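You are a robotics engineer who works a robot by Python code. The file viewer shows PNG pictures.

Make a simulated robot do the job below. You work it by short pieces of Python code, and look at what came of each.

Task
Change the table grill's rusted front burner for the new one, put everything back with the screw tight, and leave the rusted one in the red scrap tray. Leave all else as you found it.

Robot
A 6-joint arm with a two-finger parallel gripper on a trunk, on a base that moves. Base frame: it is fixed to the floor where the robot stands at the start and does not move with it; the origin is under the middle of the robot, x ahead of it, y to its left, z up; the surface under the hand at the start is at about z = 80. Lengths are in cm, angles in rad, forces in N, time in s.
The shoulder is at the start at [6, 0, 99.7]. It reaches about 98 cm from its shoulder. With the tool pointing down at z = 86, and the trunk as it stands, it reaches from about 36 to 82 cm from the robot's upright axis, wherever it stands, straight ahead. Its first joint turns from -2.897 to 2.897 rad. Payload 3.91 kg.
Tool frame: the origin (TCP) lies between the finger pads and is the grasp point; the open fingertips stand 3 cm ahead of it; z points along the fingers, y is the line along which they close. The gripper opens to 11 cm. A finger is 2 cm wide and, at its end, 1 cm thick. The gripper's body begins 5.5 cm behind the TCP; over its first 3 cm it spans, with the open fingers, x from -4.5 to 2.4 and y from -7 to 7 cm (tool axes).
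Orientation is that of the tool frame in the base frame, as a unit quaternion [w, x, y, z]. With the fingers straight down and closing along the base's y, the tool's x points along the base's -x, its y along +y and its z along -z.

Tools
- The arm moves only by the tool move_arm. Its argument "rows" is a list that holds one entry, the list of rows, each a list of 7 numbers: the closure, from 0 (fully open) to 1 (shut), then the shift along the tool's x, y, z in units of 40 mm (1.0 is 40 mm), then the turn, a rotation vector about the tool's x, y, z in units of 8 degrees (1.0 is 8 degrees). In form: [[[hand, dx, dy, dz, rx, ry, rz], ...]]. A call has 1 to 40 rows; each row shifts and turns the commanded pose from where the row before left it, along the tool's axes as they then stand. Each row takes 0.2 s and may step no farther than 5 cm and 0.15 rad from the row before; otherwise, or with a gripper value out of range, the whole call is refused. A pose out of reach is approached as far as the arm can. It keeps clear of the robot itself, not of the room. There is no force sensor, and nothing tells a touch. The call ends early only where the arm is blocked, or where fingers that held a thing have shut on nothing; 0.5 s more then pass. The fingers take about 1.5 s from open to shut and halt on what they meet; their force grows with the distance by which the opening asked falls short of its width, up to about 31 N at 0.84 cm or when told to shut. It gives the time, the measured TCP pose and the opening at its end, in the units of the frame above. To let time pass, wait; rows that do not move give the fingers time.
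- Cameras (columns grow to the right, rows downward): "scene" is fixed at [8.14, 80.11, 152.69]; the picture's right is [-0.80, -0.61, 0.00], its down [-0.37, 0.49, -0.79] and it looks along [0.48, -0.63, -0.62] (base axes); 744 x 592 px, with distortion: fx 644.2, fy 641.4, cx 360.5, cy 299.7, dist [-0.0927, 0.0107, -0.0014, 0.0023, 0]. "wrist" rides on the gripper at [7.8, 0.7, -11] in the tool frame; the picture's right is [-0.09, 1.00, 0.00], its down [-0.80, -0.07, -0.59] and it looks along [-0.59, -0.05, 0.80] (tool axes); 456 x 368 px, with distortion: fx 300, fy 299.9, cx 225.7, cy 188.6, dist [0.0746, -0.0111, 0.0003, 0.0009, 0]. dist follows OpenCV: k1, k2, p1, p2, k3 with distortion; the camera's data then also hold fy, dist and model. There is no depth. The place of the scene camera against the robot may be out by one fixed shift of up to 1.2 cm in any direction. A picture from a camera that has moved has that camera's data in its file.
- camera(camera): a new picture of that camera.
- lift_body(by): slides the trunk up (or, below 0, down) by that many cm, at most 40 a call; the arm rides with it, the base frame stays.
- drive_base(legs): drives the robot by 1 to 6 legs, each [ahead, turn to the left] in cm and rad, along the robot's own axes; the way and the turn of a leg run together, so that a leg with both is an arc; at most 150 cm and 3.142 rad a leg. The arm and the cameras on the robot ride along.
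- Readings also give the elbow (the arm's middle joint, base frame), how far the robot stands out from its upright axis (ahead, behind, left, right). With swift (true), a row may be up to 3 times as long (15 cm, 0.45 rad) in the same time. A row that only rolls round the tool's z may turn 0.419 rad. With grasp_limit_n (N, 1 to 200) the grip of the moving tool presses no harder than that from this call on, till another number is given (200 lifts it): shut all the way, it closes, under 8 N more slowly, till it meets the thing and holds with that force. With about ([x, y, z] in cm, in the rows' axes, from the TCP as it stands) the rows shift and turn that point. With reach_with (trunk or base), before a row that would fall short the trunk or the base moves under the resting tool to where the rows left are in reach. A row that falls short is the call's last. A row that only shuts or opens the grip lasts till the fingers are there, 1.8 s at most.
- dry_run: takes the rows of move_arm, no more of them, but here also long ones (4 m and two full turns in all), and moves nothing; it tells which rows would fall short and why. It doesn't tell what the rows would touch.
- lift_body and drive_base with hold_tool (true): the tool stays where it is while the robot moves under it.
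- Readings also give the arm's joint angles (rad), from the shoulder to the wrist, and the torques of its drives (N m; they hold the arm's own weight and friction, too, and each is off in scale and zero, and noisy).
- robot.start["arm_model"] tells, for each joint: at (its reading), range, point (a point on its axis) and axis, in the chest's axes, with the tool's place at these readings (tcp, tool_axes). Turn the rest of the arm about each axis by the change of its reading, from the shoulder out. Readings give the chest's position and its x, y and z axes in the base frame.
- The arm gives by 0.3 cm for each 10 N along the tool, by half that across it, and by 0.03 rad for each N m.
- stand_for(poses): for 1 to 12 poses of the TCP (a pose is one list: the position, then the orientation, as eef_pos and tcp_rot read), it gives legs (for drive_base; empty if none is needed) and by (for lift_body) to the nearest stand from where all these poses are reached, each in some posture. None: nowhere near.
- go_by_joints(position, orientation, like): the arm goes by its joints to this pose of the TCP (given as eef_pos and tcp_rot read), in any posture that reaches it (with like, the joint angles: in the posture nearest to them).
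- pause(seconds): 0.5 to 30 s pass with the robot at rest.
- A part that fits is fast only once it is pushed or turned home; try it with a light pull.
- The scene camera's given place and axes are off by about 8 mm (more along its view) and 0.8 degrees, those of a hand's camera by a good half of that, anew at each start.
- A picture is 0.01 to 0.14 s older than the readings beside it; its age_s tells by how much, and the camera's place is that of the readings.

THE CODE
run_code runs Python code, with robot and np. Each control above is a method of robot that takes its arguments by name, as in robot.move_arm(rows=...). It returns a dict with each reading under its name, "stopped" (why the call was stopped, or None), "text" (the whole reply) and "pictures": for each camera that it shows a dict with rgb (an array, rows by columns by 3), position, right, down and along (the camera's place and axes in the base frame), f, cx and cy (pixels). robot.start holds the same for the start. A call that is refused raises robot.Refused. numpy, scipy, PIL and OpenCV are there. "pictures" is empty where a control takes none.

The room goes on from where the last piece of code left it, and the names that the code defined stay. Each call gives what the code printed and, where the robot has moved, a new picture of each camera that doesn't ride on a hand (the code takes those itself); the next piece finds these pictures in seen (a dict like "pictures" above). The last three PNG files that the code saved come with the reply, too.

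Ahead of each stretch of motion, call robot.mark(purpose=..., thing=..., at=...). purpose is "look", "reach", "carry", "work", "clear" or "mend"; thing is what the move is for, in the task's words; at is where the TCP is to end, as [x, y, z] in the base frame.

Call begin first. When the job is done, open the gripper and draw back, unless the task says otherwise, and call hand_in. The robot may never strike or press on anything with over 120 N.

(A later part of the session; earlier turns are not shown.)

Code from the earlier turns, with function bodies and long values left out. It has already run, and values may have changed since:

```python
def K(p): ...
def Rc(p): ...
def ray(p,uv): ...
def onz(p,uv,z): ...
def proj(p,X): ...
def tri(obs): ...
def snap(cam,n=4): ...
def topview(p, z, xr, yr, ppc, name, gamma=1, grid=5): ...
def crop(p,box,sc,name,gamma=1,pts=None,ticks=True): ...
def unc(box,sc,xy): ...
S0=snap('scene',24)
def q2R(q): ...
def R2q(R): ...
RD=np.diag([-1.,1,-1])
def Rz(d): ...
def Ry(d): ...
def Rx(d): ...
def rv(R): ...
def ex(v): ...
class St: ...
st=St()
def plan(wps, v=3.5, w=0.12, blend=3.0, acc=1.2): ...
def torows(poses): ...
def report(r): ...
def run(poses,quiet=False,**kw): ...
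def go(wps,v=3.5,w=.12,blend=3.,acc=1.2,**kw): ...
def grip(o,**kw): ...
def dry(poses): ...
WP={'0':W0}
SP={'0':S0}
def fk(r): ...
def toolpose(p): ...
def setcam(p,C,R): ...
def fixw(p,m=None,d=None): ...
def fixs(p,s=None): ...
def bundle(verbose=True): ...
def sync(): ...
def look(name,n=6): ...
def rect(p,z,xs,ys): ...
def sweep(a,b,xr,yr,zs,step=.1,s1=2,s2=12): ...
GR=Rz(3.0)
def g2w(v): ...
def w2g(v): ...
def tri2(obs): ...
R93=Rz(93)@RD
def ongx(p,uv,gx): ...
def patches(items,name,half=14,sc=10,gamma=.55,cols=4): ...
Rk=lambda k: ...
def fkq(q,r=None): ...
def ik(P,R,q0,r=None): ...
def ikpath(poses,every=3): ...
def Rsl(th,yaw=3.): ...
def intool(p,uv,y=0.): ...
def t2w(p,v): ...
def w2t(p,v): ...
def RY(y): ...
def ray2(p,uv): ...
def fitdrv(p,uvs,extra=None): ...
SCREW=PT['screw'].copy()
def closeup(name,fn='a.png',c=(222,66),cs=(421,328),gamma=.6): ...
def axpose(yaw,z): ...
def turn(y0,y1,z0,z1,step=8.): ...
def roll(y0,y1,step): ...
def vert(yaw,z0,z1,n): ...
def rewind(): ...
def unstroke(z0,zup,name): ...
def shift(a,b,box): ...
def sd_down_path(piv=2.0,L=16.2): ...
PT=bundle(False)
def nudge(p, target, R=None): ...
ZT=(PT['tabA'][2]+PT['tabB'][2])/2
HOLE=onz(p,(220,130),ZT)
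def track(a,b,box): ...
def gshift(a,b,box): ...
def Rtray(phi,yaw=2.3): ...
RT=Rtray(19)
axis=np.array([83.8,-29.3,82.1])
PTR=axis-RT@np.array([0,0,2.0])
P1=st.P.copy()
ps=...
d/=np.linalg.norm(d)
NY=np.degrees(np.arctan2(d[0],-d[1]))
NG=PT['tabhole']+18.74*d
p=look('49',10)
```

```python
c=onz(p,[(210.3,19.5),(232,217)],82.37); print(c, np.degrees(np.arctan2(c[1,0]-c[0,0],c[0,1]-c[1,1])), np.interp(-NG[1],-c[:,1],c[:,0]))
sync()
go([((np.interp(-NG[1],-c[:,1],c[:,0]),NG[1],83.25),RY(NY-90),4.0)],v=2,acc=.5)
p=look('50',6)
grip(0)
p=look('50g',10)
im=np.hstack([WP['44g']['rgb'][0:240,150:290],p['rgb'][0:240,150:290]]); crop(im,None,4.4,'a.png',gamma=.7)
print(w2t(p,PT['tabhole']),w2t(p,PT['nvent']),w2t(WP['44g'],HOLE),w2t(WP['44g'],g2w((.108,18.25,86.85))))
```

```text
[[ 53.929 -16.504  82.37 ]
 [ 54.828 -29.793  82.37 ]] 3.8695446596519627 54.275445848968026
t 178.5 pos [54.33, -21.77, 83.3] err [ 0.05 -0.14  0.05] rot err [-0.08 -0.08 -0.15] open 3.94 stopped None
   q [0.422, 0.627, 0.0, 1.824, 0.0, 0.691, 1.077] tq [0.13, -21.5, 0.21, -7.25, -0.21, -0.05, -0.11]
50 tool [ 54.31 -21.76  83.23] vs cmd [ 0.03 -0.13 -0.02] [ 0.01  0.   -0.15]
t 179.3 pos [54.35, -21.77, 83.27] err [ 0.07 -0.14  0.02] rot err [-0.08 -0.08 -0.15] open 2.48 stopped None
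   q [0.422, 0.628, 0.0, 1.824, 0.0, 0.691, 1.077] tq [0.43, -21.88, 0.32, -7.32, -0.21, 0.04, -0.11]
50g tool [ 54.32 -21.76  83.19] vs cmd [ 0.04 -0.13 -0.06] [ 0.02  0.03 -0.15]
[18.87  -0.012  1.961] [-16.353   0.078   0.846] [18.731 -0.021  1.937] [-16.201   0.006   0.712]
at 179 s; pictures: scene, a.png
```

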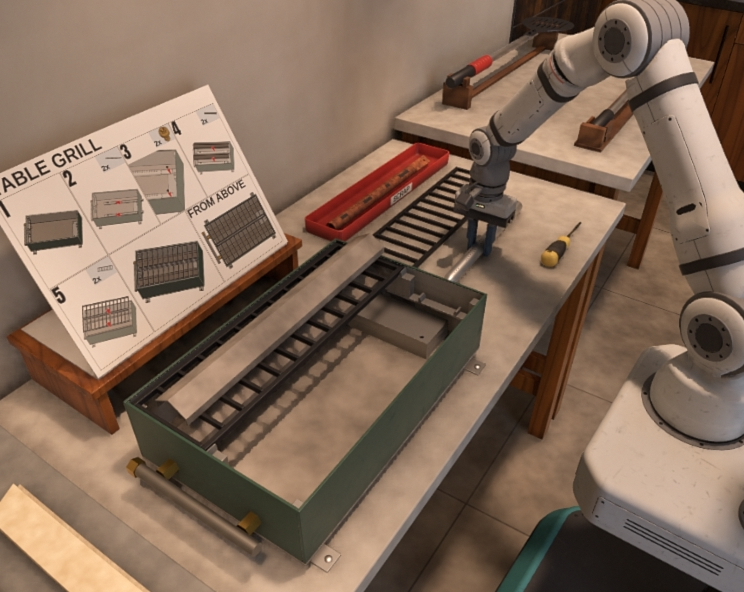

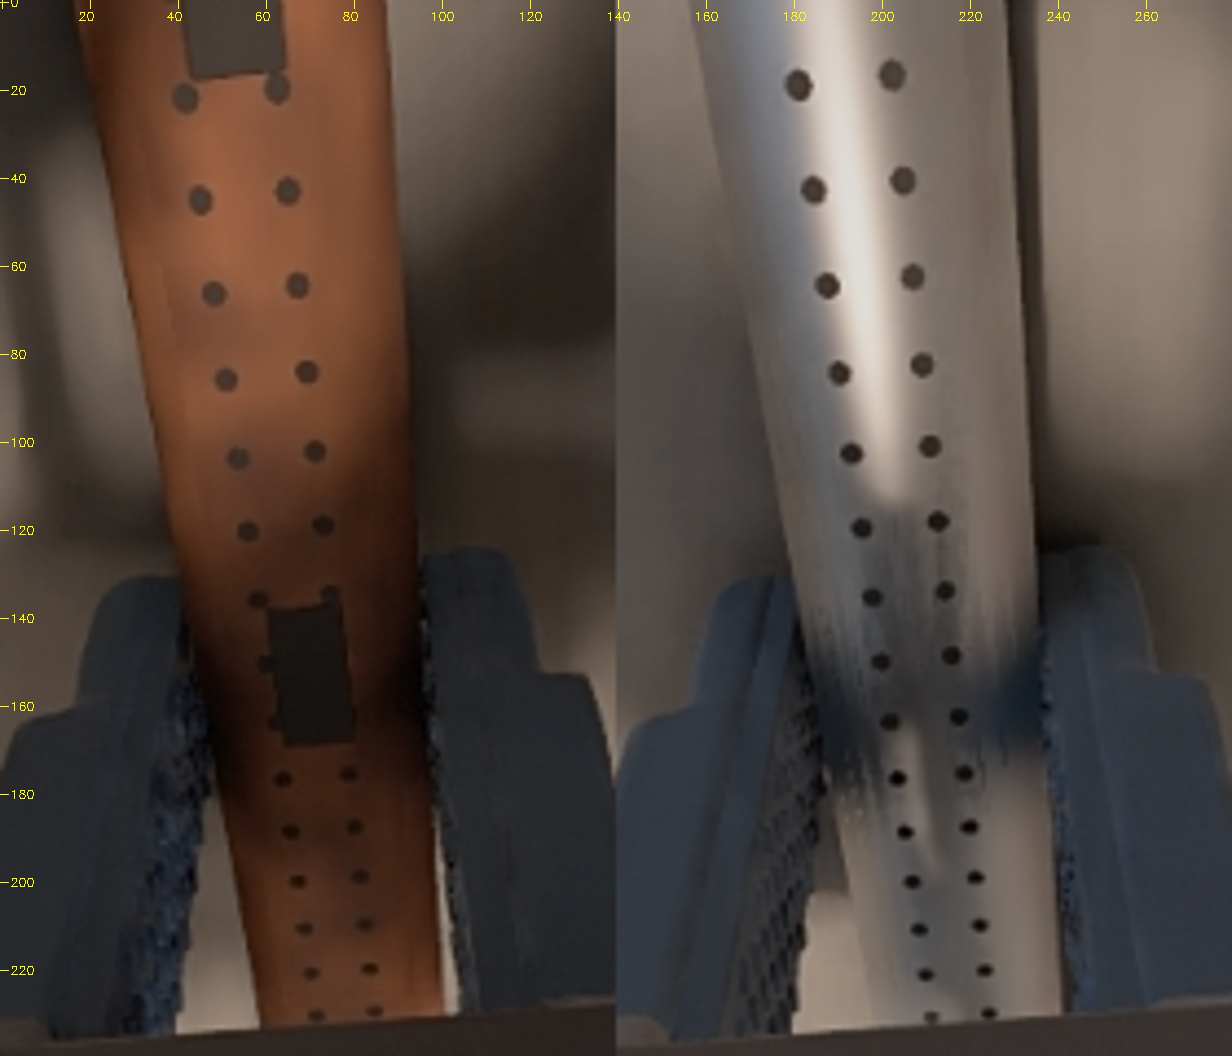

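```python
sync()
robot.mark(purpose='carry',thing='new burner',at=list(g2w((0.08,-.45,87.7))))
ps=plan([((NG[0]-.3,NG[1],96),RY(-84),0),((52.5,-14,102),RY(-55),0),(g2w((0.1,-.4,102)),RY(53),0)],v=3.5,w=.125,blend=3,acc=.8)
print(np.array([np.r_[P+R@np.array([20.4,0,2]),P+R@np.array([-20.4,0,3.2])] for P,R,o in ps])[::3].round(1))
run(ps)
p=look('51',20); crop(p,None,2.4,'a.png',gamma=.7); c=proj(p,g2w((0.08,21.8,85.6))).astype(int); print(c)
crop(p,(c[0]-30,c[1]-25,c[0]+30,c[1]+25),16,'b.png',gamma=.6,pts=[g2w((0.08,y,85.6)) for y in (19.6,21,22.8)])
```

```text
[[ 52.9  -1.4  81.6  55.8 -42.1  80.5]
 [ 52.4  -1.3  87.6  56.  -42.   86.4]
 [ 47.7   0.7  96.2  59.3 -38.5  95. ]
 [ 39.8   3.3  99.8  64.8 -28.9  98.6]
 [ 33.5   6.1 100.   68.5 -14.9  98.8]
 [ 29.5   7.5 100.   69.7   0.7  98.8]
 [ 28.3   8.5 100.   68.2  16.8  98.8]
 [ 29.8  10.  100.   64.   32.3  98.8]
 [ 32.6  12.2 100.   59.   43.3  98.8]]
t 185.2 pos [45.26, 29.0, 102.05] err [-0.36 -0.06  0.05] rot err [ 0.36 -0.21  0.13] open 2.48 stopped None
   q [-0.635, 0.278, 0.0, 1.798, 0.002, 1.063, -0.293] tq [1.11, -16.82, 0.39, -10.37, -0.13, 0.08, -0.12]
51 tool [ 45.34  29.06 102.04] vs cmd [-0.28  0.    0.04] [ 0.25 -0.14  0.06]
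[355 207]
at 185 s; pictures: scene, a.png, b.png
```

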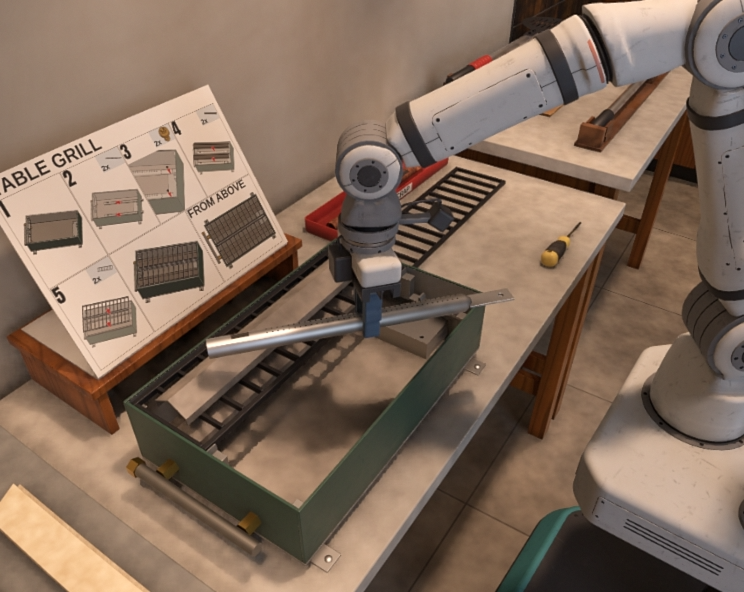

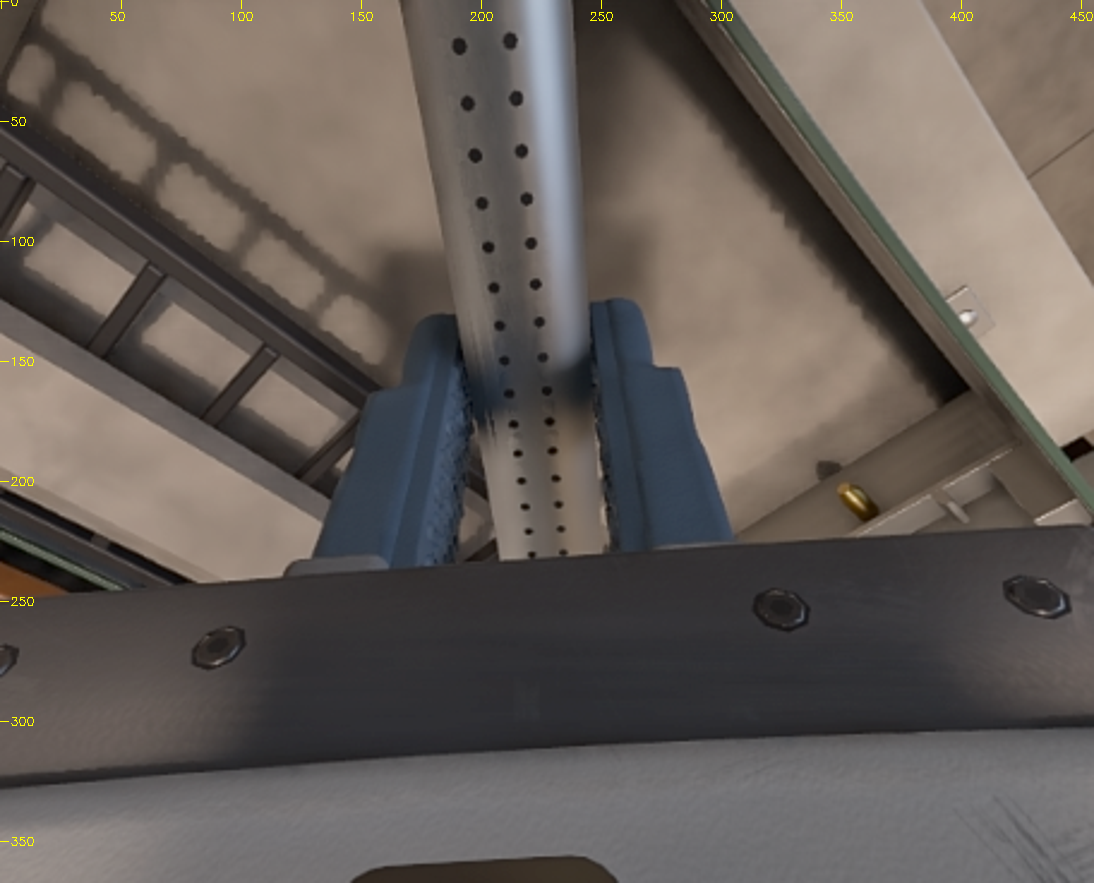

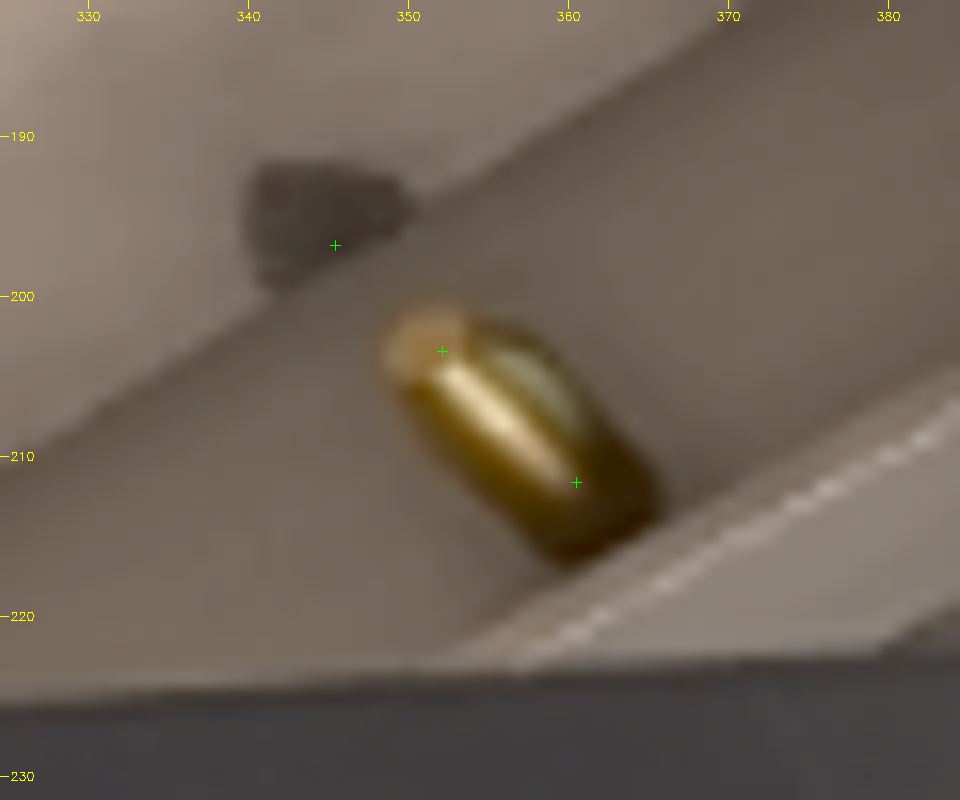

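```python
print(gshift(WP['50g'],p,(188,10,222,70)),gshift(WP['50g'],p,(208,170,240,225)))
sync()
go([(g2w((0.08,-.15,98.5)),R93,0),(g2w((0.08,-.15,87.72)),R93,0,1.5)],v=2.5,w=.125,blend=1.2,acc=.5)
p=look('52',10); print(w2g(p['T'][0]),w2g(t2w(p,(-20.1,0,2.0))),w2g(t2w(p,(18.87,0,1.9))))
def pair(a,b,box,sc,fn):
    im=np.hstack([x['rgb'][box[1]:box[3],box[0]:box[2]] for x in (a,b)]); crop(im,None,sc,fn,gamma=.6)
pair(SP['45'],SP['52'],(250,450,320,515),9,'a.png'); pair(SP['45'],SP['52'],(390,305,460,365),9,'b.png')
```

```text
[-0.048 -0.082  0.898] [ 0.111 -0.093  0.849]
t 189.0 pos [45.72, 29.07, 87.83] err [ 0.13 -0.23  0.11] rot err [-0.25  0.07  0.24] open 2.48 stopped None
   q [-0.635, 0.48, 0.0, 1.936, -0.005, 0.73, -0.988] tq [-0.18, -20.91, 0.44, -8.24, -0.26, 0.03, -0.05]
52 tool [45.61 29.13 87.79] vs cmd [ 0.02 -0.17  0.07] [-0.25  0.06  0.21]
[ 0.095 -0.325 87.794] [ 0.018 19.766 85.708] [  0.161 -19.203  85.975]
at 189 s; pictures: scene, a.png, b.png
```

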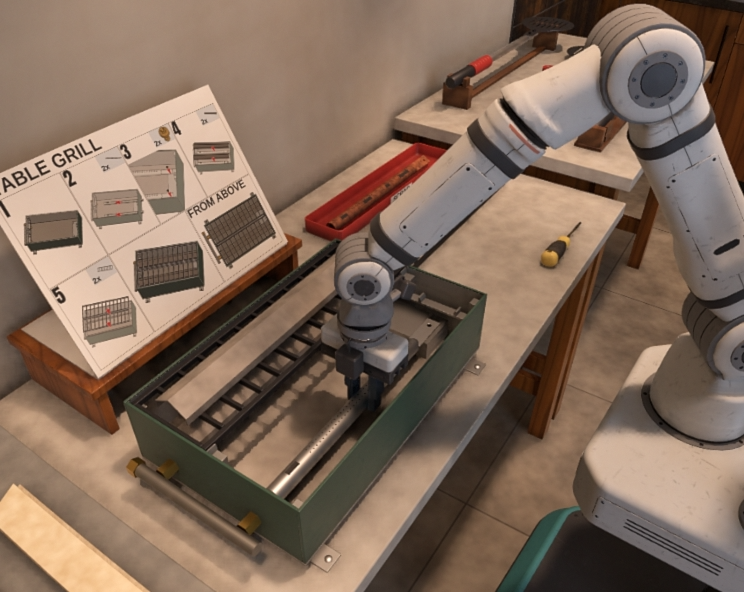

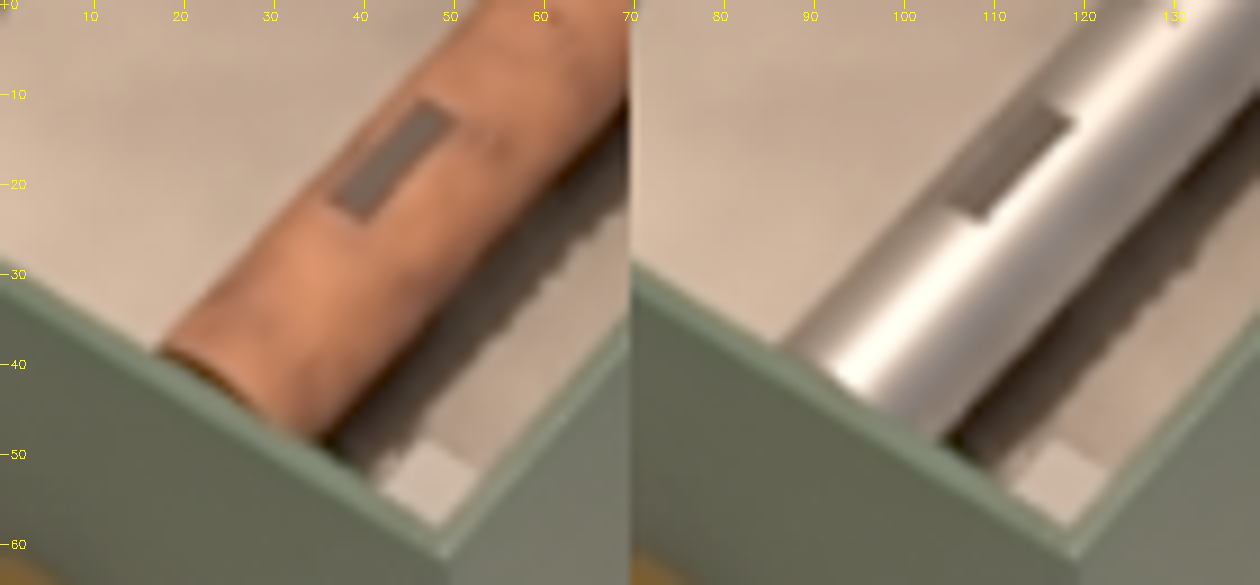

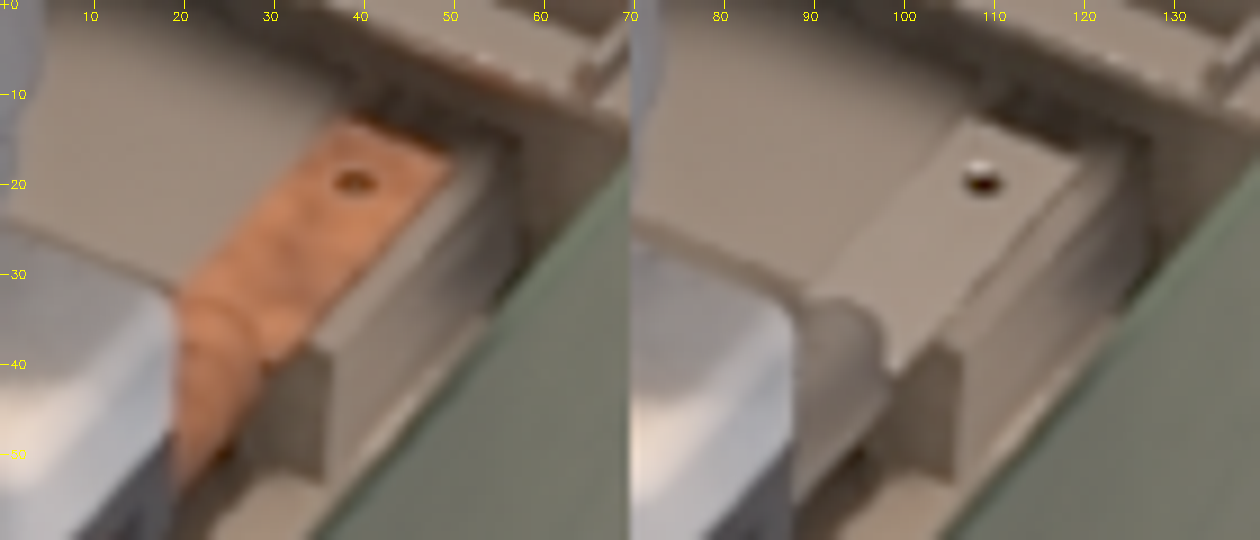

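```python
robot.mark(purpose='work',thing='new burner',at=list(g2w((0.08,2.17,87.6))))
go([(nudge(p,g2w((0.08,2.17,87.62))),Rz(-.15)@st.R,0)],v=.45,acc=.2)
p=look('53',24); print(w2g(p['T'][0]),w2g(t2w(p,(-20.1,0,2.0))),w2g(t2w(p,(18.87,0,1.9))))
print(gshift(WP['52'],p,(188,10,222,70)),gshift(WP['52'],p,(208,170,240,225)))
pair(SP['43'],SP['53'],(250,450,320,515),9,'a.png'); pair(SP['43'],SP['53'],(400,318,440,358),16,'b.png')
```

```text
t 190.8 pos [45.52, 31.62, 87.62] err [ 0.08 -0.18  0.07] rot err [-0.32 -0.01 -0.01] open 2.48 stopped None
   q [-0.677, 0.511, 0.0, 1.887, -0.005, 0.747, -0.941] tq [-0.19, -21.02, 0.32, -8.77, -0.27, 0.09, -0.03]
53 tool [45.53 31.65 87.59] vs cmd [ 0.08 -0.15  0.04] [-0.28  0.02  0.02]
[ 0.14   2.191 87.59 ] [ 0.186 22.281 85.49 ] [  0.095 -16.688  85.783]
[-0.276 -0.12   0.99 ] [ 0.031 -0.007  1.008]
at 191 s; pictures: scene, a.png, b.png
```

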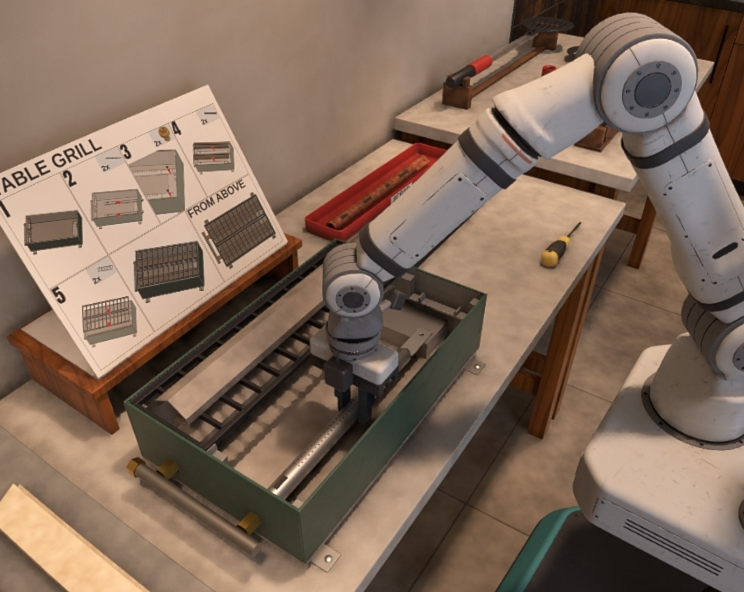

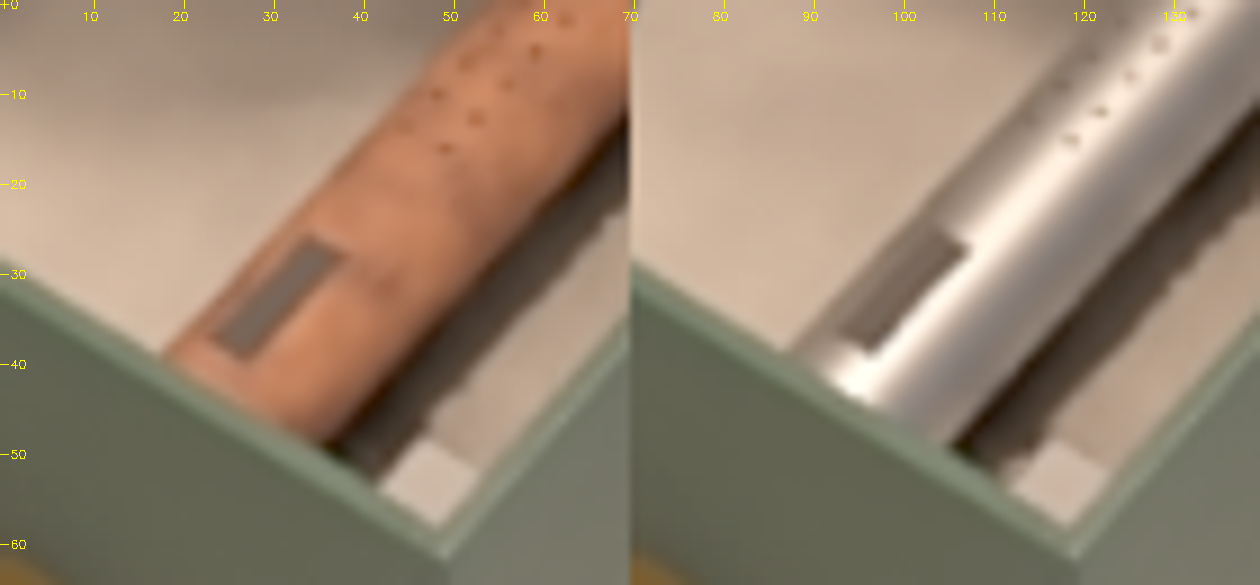

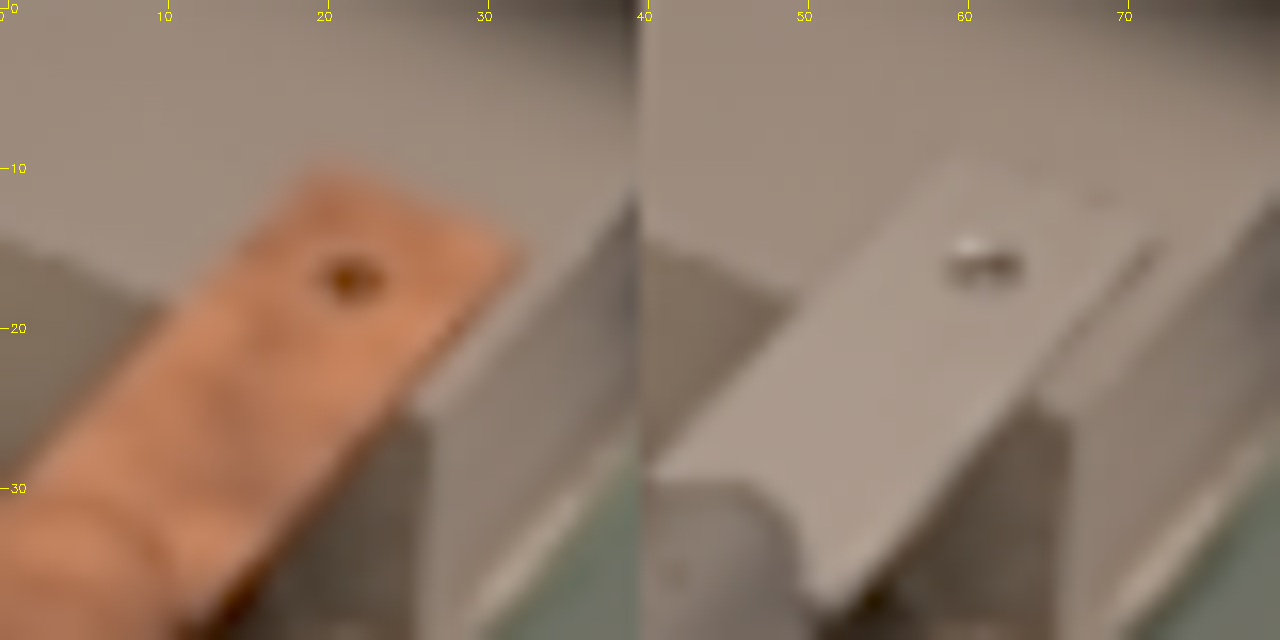

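```python
Sav=dict(SP['49']); Sav['rgb']=np.mean([SP[k]['rgb'].astype(float) for k in ('47','48','48o','49','50','50g')],0).astype(np.uint8)
def blob(p,c,r=4):
    I=p['rgb'].astype(float).mean(2); u0,v0=int(round(c[0])),int(round(c[1])); A=I[v0-r:v0+r+1,u0-r:u0+r+1]; wt=np.clip(np.median(A)-A-3,0,None)
    V,U=np.mgrid[-r:r+1,-r:r+1]; return np.array([u0+(U*wt).sum()/wt.sum(),v0+(V*wt).sum()/wt.sum()])
b=blob(Sav,(421,337)); print(b,onz(Sav,b,85.39),w2g(onz(Sav,b,85.39)))
b=blob(SP['43'],(421,335),3); print(b,w2g(onz(Sav,b,ZT)), w2g(PT['screw']))
go([(st.P+GR@np.array([-.06,0.03,-.08]),Rx(.3)@st.R,0)],v=.3,acc=.2)
p=look('54',24); print(w2g(p['T'][0]),w2g(t2w(p,(-20.1,0,2.0))),w2g(t2w(p,(18.87,0,1.9))))
pair(SP['43'],SP['54'],(260,455,305,500),14,'a.png'); pair(SP['43'],SP['54'],(400,318,440,358),16,'b.png'); crop(Sav,(400,318,440,358),16,'c.png',gamma=.6)
```

```text
[420.656 337.437] [46.388 13.009 85.39 ] [  0.027 -16.465  85.39 ]
[421.368 334.846] [  0.064 -16.717  85.736] [  0.101 -16.661  86.045]
t 191.5 pos [45.45, 31.77, 87.43] err [ 0.07 -0.05 -0.04] rot err [-0.21 -0.24 -0.01] open 2.48 stopped None
   q [-0.677, 0.51, 0.0, 1.892, 0.002, 0.738, -0.946] tq [0.43, -20.81, 0.2, -8.05, -0.06, -0.18, -0.16]
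54 tool [45.46 31.7  87.43] vs cmd [ 0.08 -0.12 -0.03] [-0.21 -0.12  0.01]
[ 0.08   2.252 87.433] [ 0.132 22.355 85.464] [  0.04  -16.615  85.504]
at 192 s; pictures: scene, a.png, b.png, c.png
```

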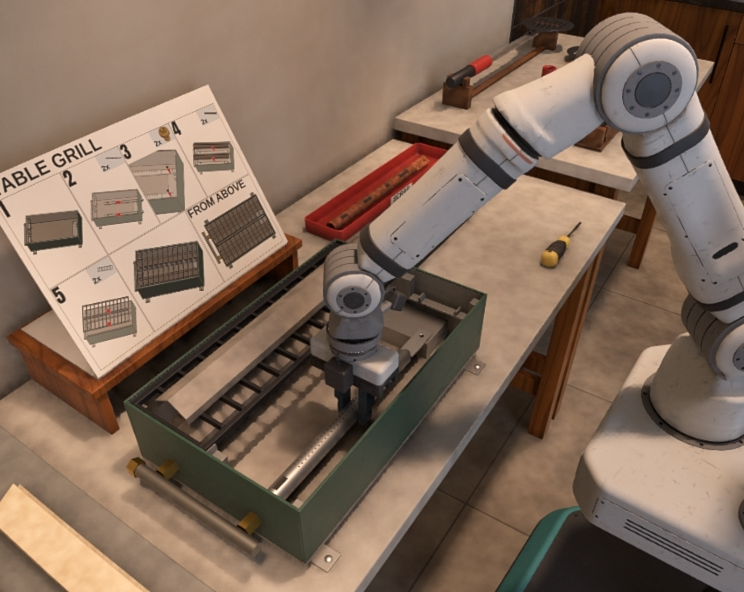

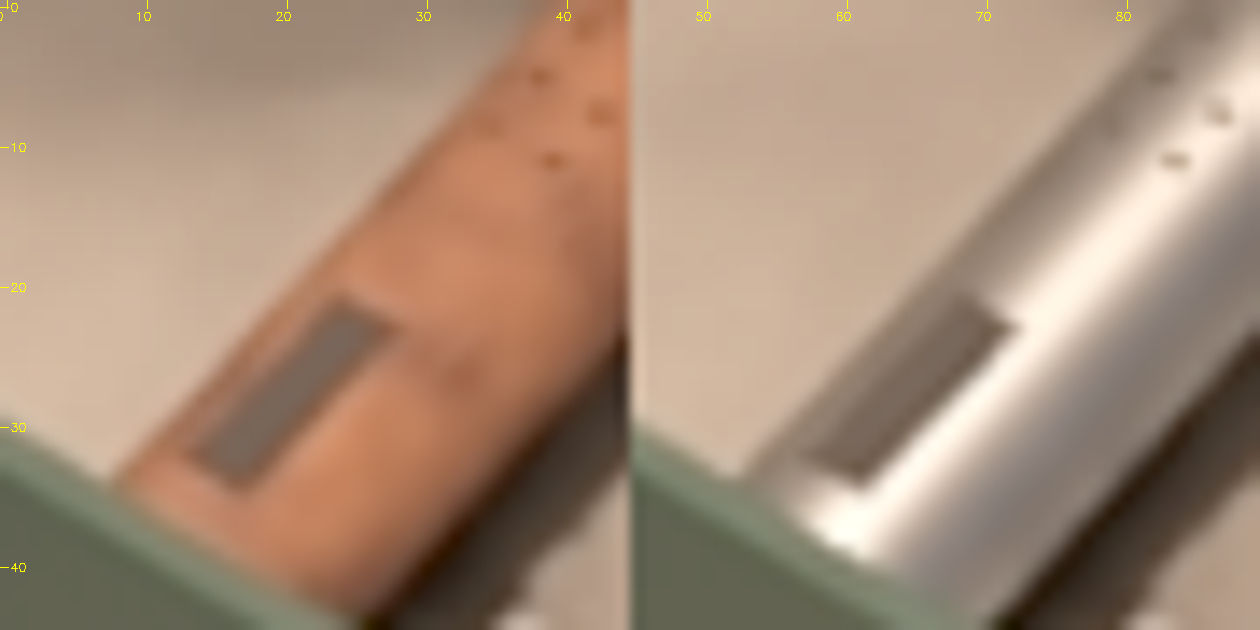

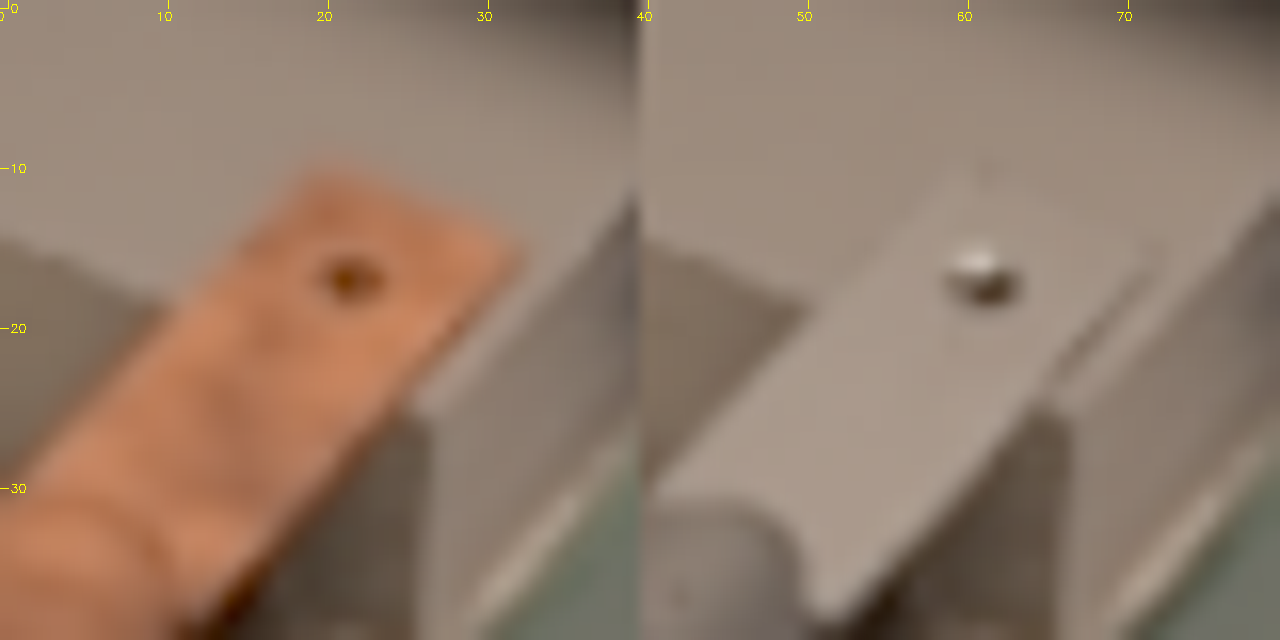

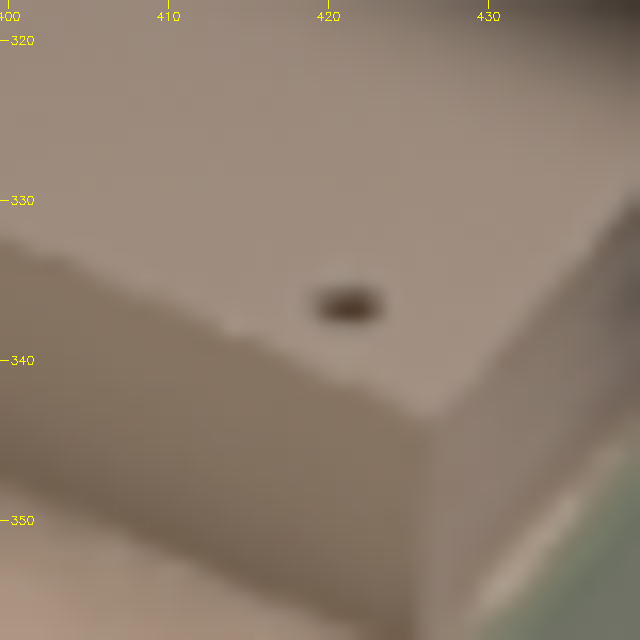

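```python
robot.mark(purpose='clear',thing='new burner',at=list(g2w((0.08,2.2,97))))
run([(st.P,st.R,2.3),(st.P,st.R,3.9)])
p=look('55',12)
sync()
go([(g2w((0.08,1.8,96)),R93,3.9),(g2w((0.3,-13,98)),R93,2.6)],v=3,blend=3,acc=.7)
p=look('56',24); crop(p,(180,25,270,115),11,'c.png',gamma=.6,pts=[SCREW*(1,1,0)+(0,0,ZT),PT['tabA'],PT['tabB'],PT['ledge']])
pair(SP['43'],SP['56'],(260,455,305,500),14,'a.png'); pair(SP['43'],SP['55'],(400,318,440,358),16,'b.png')
```

```text
t 192.3 pos [45.53, 31.67, 87.37] err [ 0.15 -0.15 -0.1 ] rot err [-0.3  -0.16 -0.01] open 3.96 stopped None
   q [-0.677, 0.511, 0.0, 1.89, -0.002, 0.738, -0.942] tq [0.66, -19.57, 0.3, -7.55, -0.15, -0.08, -0.15]
55 tool [45.51 31.72 87.44] vs cmd [ 0.13 -0.1  -0.03] [-0.29 -0.15 -0.03]
t 195.0 pos [46.54, 16.38, 98.06] err [ 0.06 -0.1   0.06] rot err [ 0.15  0.49 -0.16] open 2.77 stopped None
   q [-0.384, 0.211, 0.0, 2.011, 0.005, 0.925, -1.239] tq [-0.19, -14.12, 0.13, -8.91, -0.34, 0.1, -0.08]
56 tool [46.54 16.39 98.04] vs cmd [ 0.06 -0.09  0.04] [ 0.08  0.44 -0.2 ]
at 195 s; pictures: scene, c.png, a.png, b.png
```

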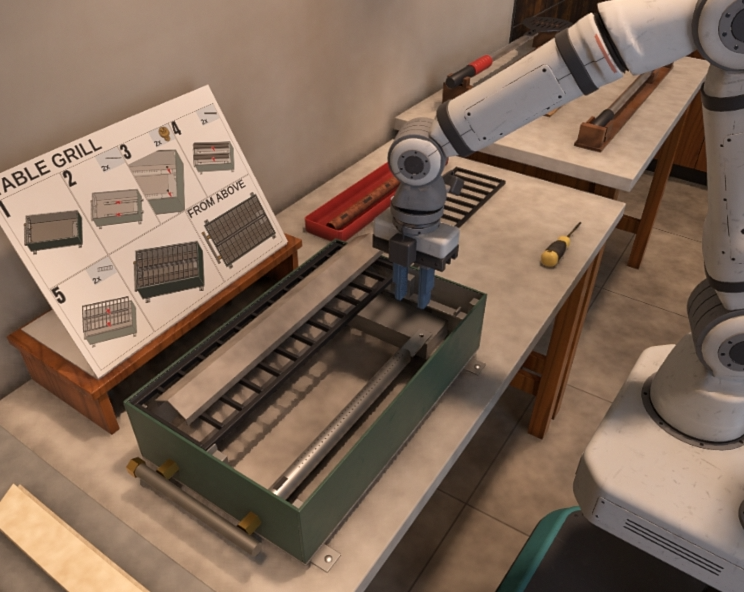

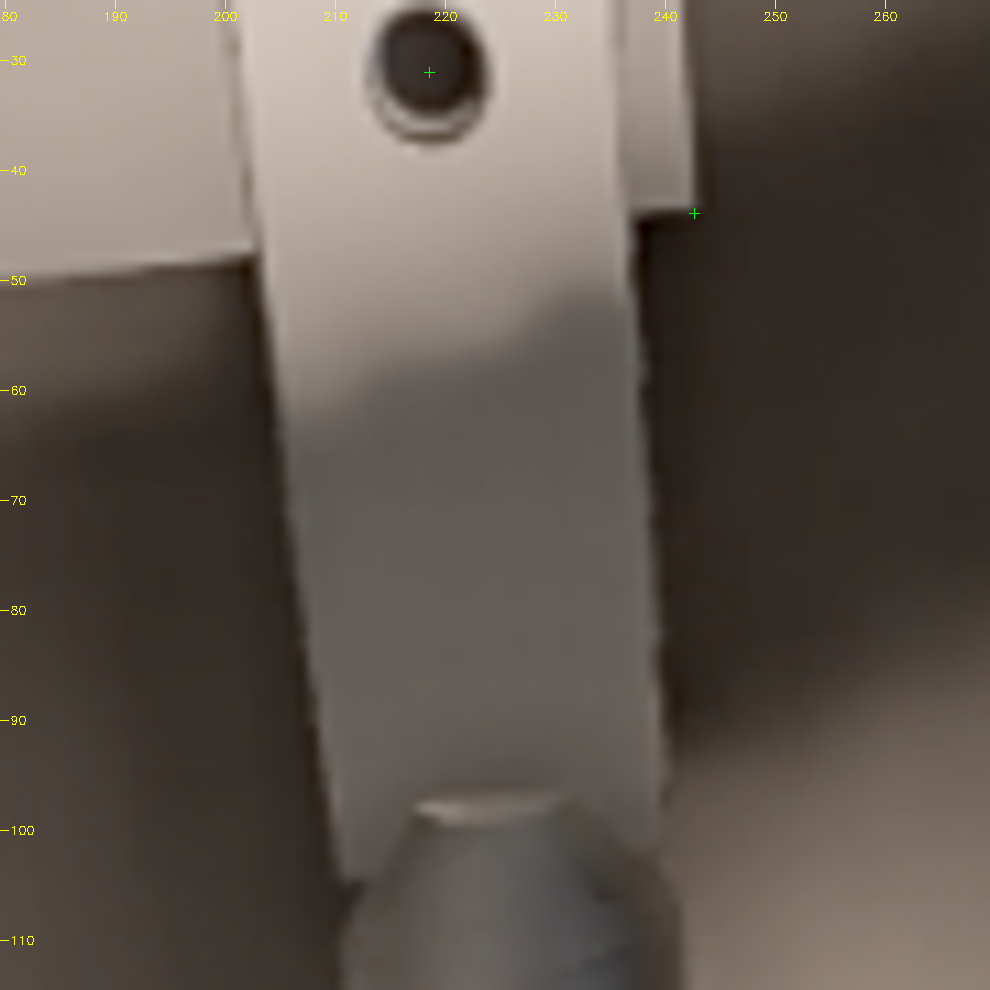

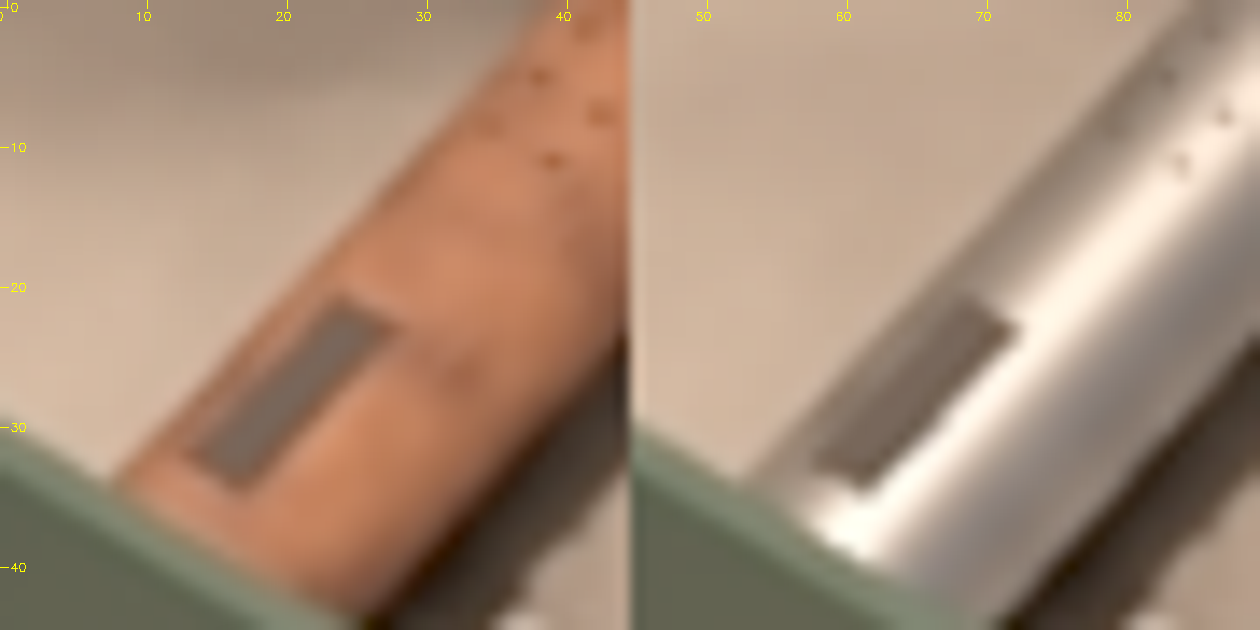

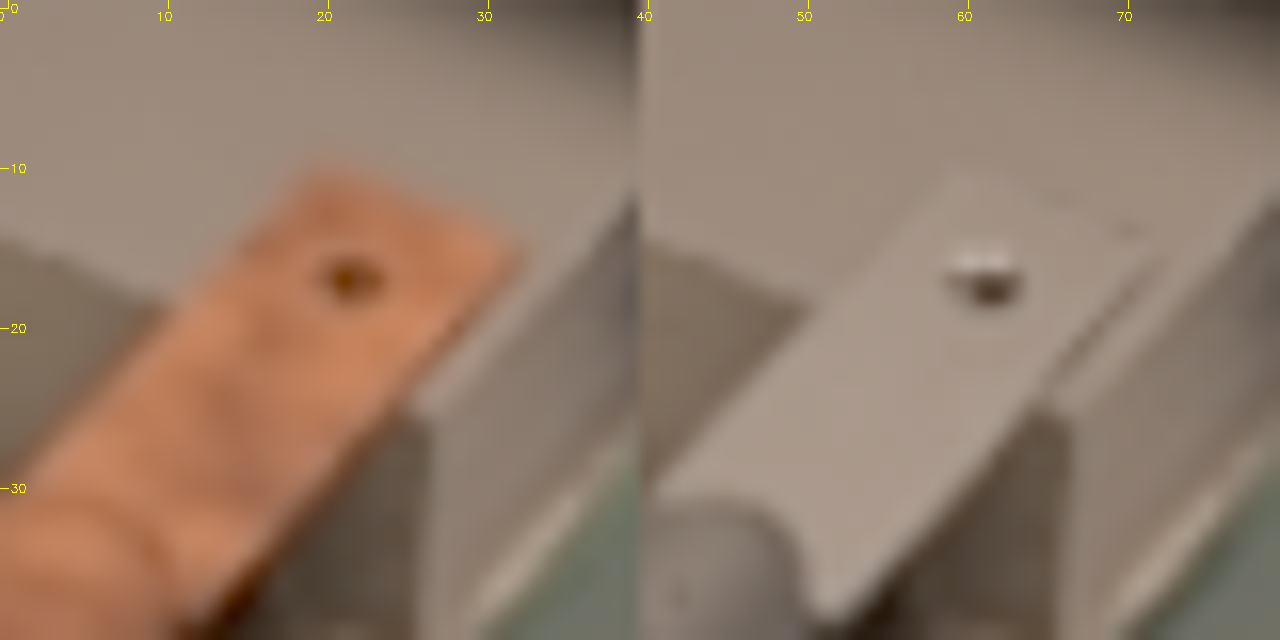

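```python
hd=onz(WP['42'],(220,151.5),81.4); print(hd)
sync()
robot.mark(purpose='reach',thing='screw',at=[hd[0],hd[1],83.85])
go([((52,1.5,99),R93,2.2),((hd[0],hd[1],95),R93,2.2),((hd[0],hd[1],85.2),R93,2.2,2)],v=3.5,blend=3,acc=.7)
p=look('57',10); crop(p,(170,100,270,190),9,'a.png',gamma=.6,pts=[hd]); print(w2t(p,hd))
```

```text
[59.706 -0.656 81.4  ]
t 198.5 pos [59.8, -0.63, 85.19] err [ 0.09  0.03 -0.01] rot err [-0.16 -0.17  0.08] open 2.14 stopped None
   q [0.01, 0.607, 0.0, 1.791, -0.003, 0.74, -1.634] tq [-0.1, -21.65, 0.05, -7.48, -0.32, -0.06, -0.13]
57 tool [59.81 -0.59 85.17] vs cmd [ 0.11  0.06 -0.03] [-0.14 -0.17  0.13]
[0.045 0.122 3.767]
at 199 s; pictures: scene, a.png
```

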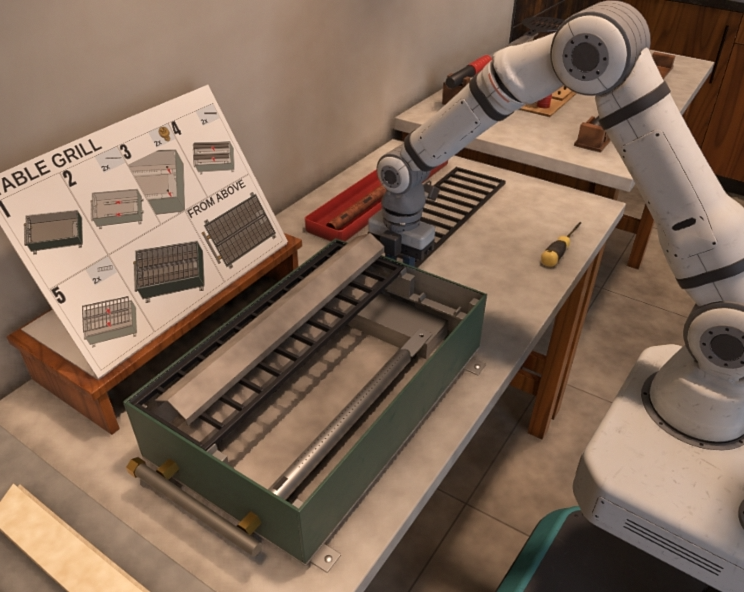

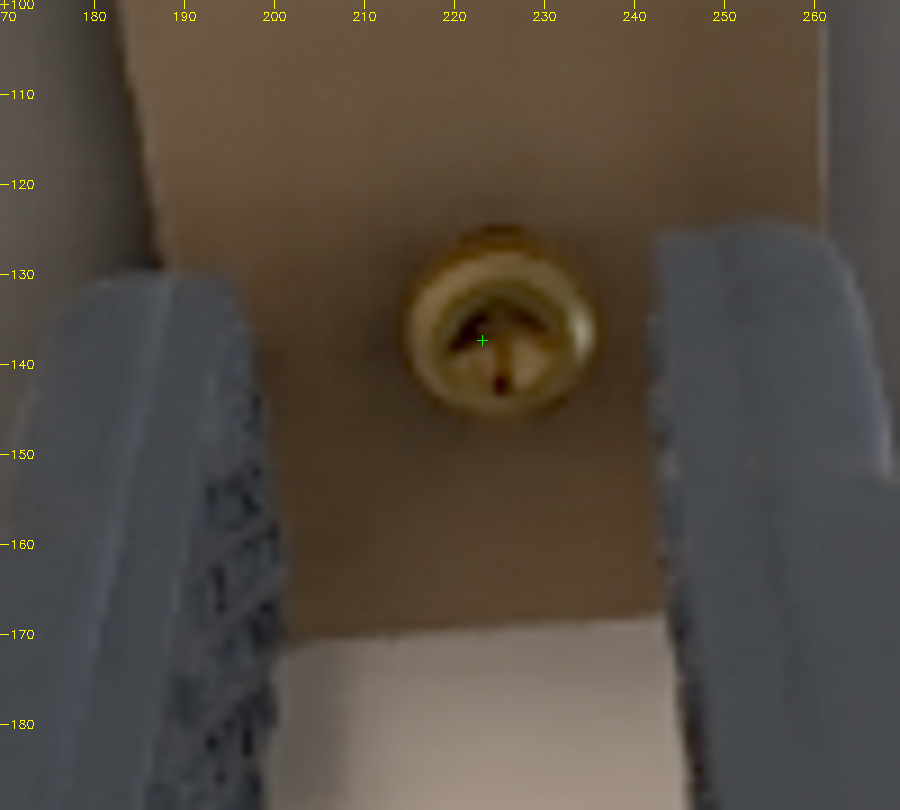

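```python
hd=onz(p,(225.2,138),81.4); print(hd)
go([(nudge(p,(hd[0]+.03,hd[1],83.85)),None,1.7)],v=.6,acc=.25)
grip(0,grasp_limit_n=10)
p=look('58',10); crop(p,(190,115,250,170),10,'a.png',gamma=.6)
assert .9<st.last['opening']<1.2
robot.mark(purpose='carry',thing='screw',at=[SCREW[0],SCREW[1],88.9])
sync()
go([((st.P[0],st.P[1],85.5),None,0,.8),((st.P[0],st.P[1],95),R93,0),((51,1,99),R93,0),((46.46,12.82,98.5),R93,0),((46.46,12.82,90.3),R93,0,2)],v=3,blend=2.5,acc=.7)
p=look('59',16); crop(p,(190,105,250,170),14,'b.png',gamma=.6,pts=[t2w(p,(0,0,p['T'][0][2]-ZT))])
```

```text
[59.594 -0.61  81.4  ]
t 199.9 pos [59.51, -0.65, 83.75] err [-0.01  0.02 -0.13] rot err [-0.16 -0.17  0.08] open 1.88 stopped None
   q [0.01, 0.625, 0.0, 1.805, -0.003, 0.709, -1.632] tq [-0.34, -21.09, 0.25, -8.01, -0.22, 0.12, -0.03]
t 201.1 pos [59.54, -0.63, 83.75] err [ 0.02  0.04 -0.13] rot err [-0.08 -0.08  0.08] open 0.97 stopped None
   q [0.01, 0.627, 0.0, 1.803, -0.003, 0.71, -1.632] tq [0.28, -21.02, 0.32, -7.73, -0.22, -0.03, -0.12]
58 tool [59.54 -0.57 83.84] vs cmd [ 0.03  0.1  -0.05] [-0.11 -0.07  0.1 ]
t 205.2 pos [46.4, 12.66, 90.27] err [-0.06 -0.16 -0.03] rot err [ 0.08 -0.08  0.24] open 0.97 stopped None
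   q [-0.304, 0.305, 0.0, 2.136, 0.003, 0.7, -1.325] tq [-0.2, -15.93, 0.07, -7.76, -0.24, -0.06, -0.04]
59 tool [46.44 12.72 90.29] vs cmd [-0.02 -0.1  -0.01] [0.1  0.02 0.15]
at 205 s; pictures: scene, a.png, b.png
```

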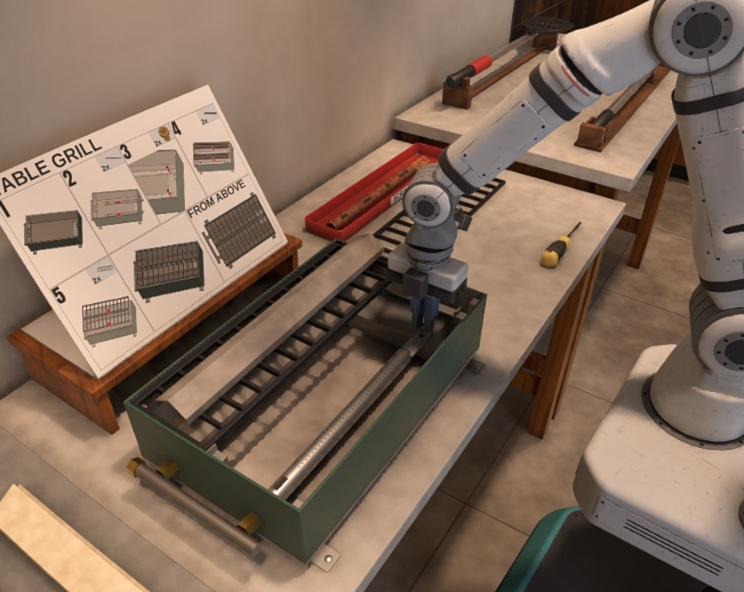

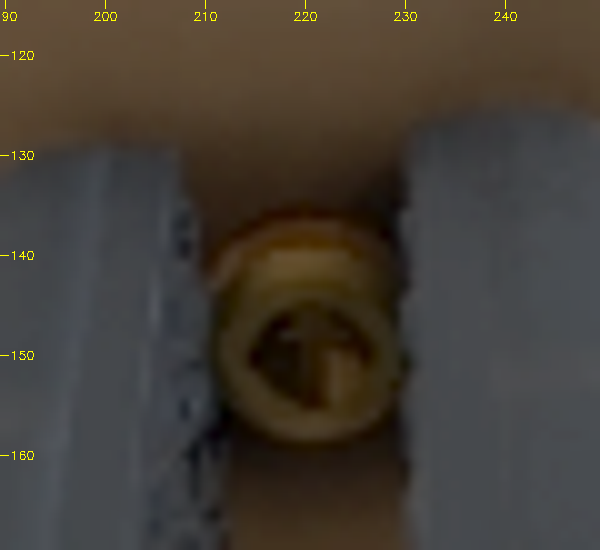

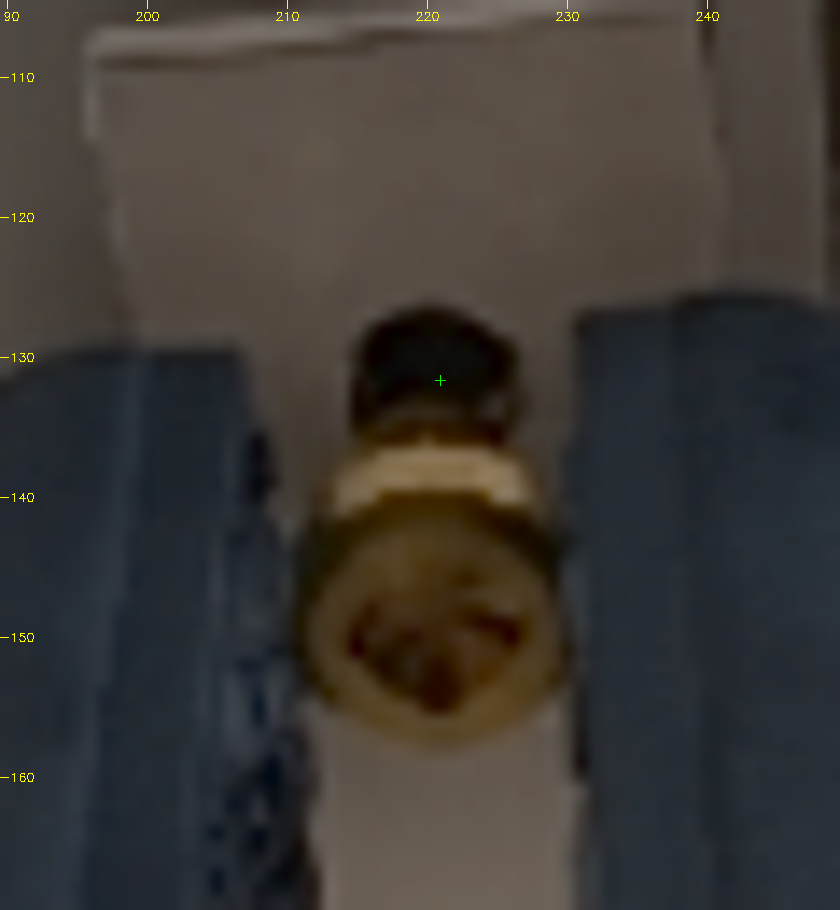

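```python
h=onz(p,(220.5,132.3),ZT); print(h,w2t(p,h))
go([(nudge(p,(h[0],h[1]-.04,89.68)),None,0)],v=.3,acc=.2)
p=look('60',20); crop(p,(190,105,250,170),14,'a.png',gamma=.5,pts=[t2w(p,(0,0,p['T'][0][2]-ZT))]); crop(SP['60'],(405,318,440,348),18,'b.png',gamma=.5)
```

```text
[46.469 12.767 85.736] [-0.037 -0.03   4.55 ]
t 206.5 pos [46.45, 12.72, 89.71] err [-0.04 -0.11  0.02] rot err [ 0.17 -0.16  0.24] open 0.97 stopped None
   q [-0.305, 0.316, 0.0, 2.14, 0.003, 0.684, -1.323] tq [0.37, -14.69, 0.36, -7.97, -0.19, 0.15, -0.09]
60 tool [46.45 12.79 89.76] vs cmd [-0.04 -0.04  0.07] [ 0.12 -0.07  0.16]
at 206 s; pictures: scene, a.png, b.png
```

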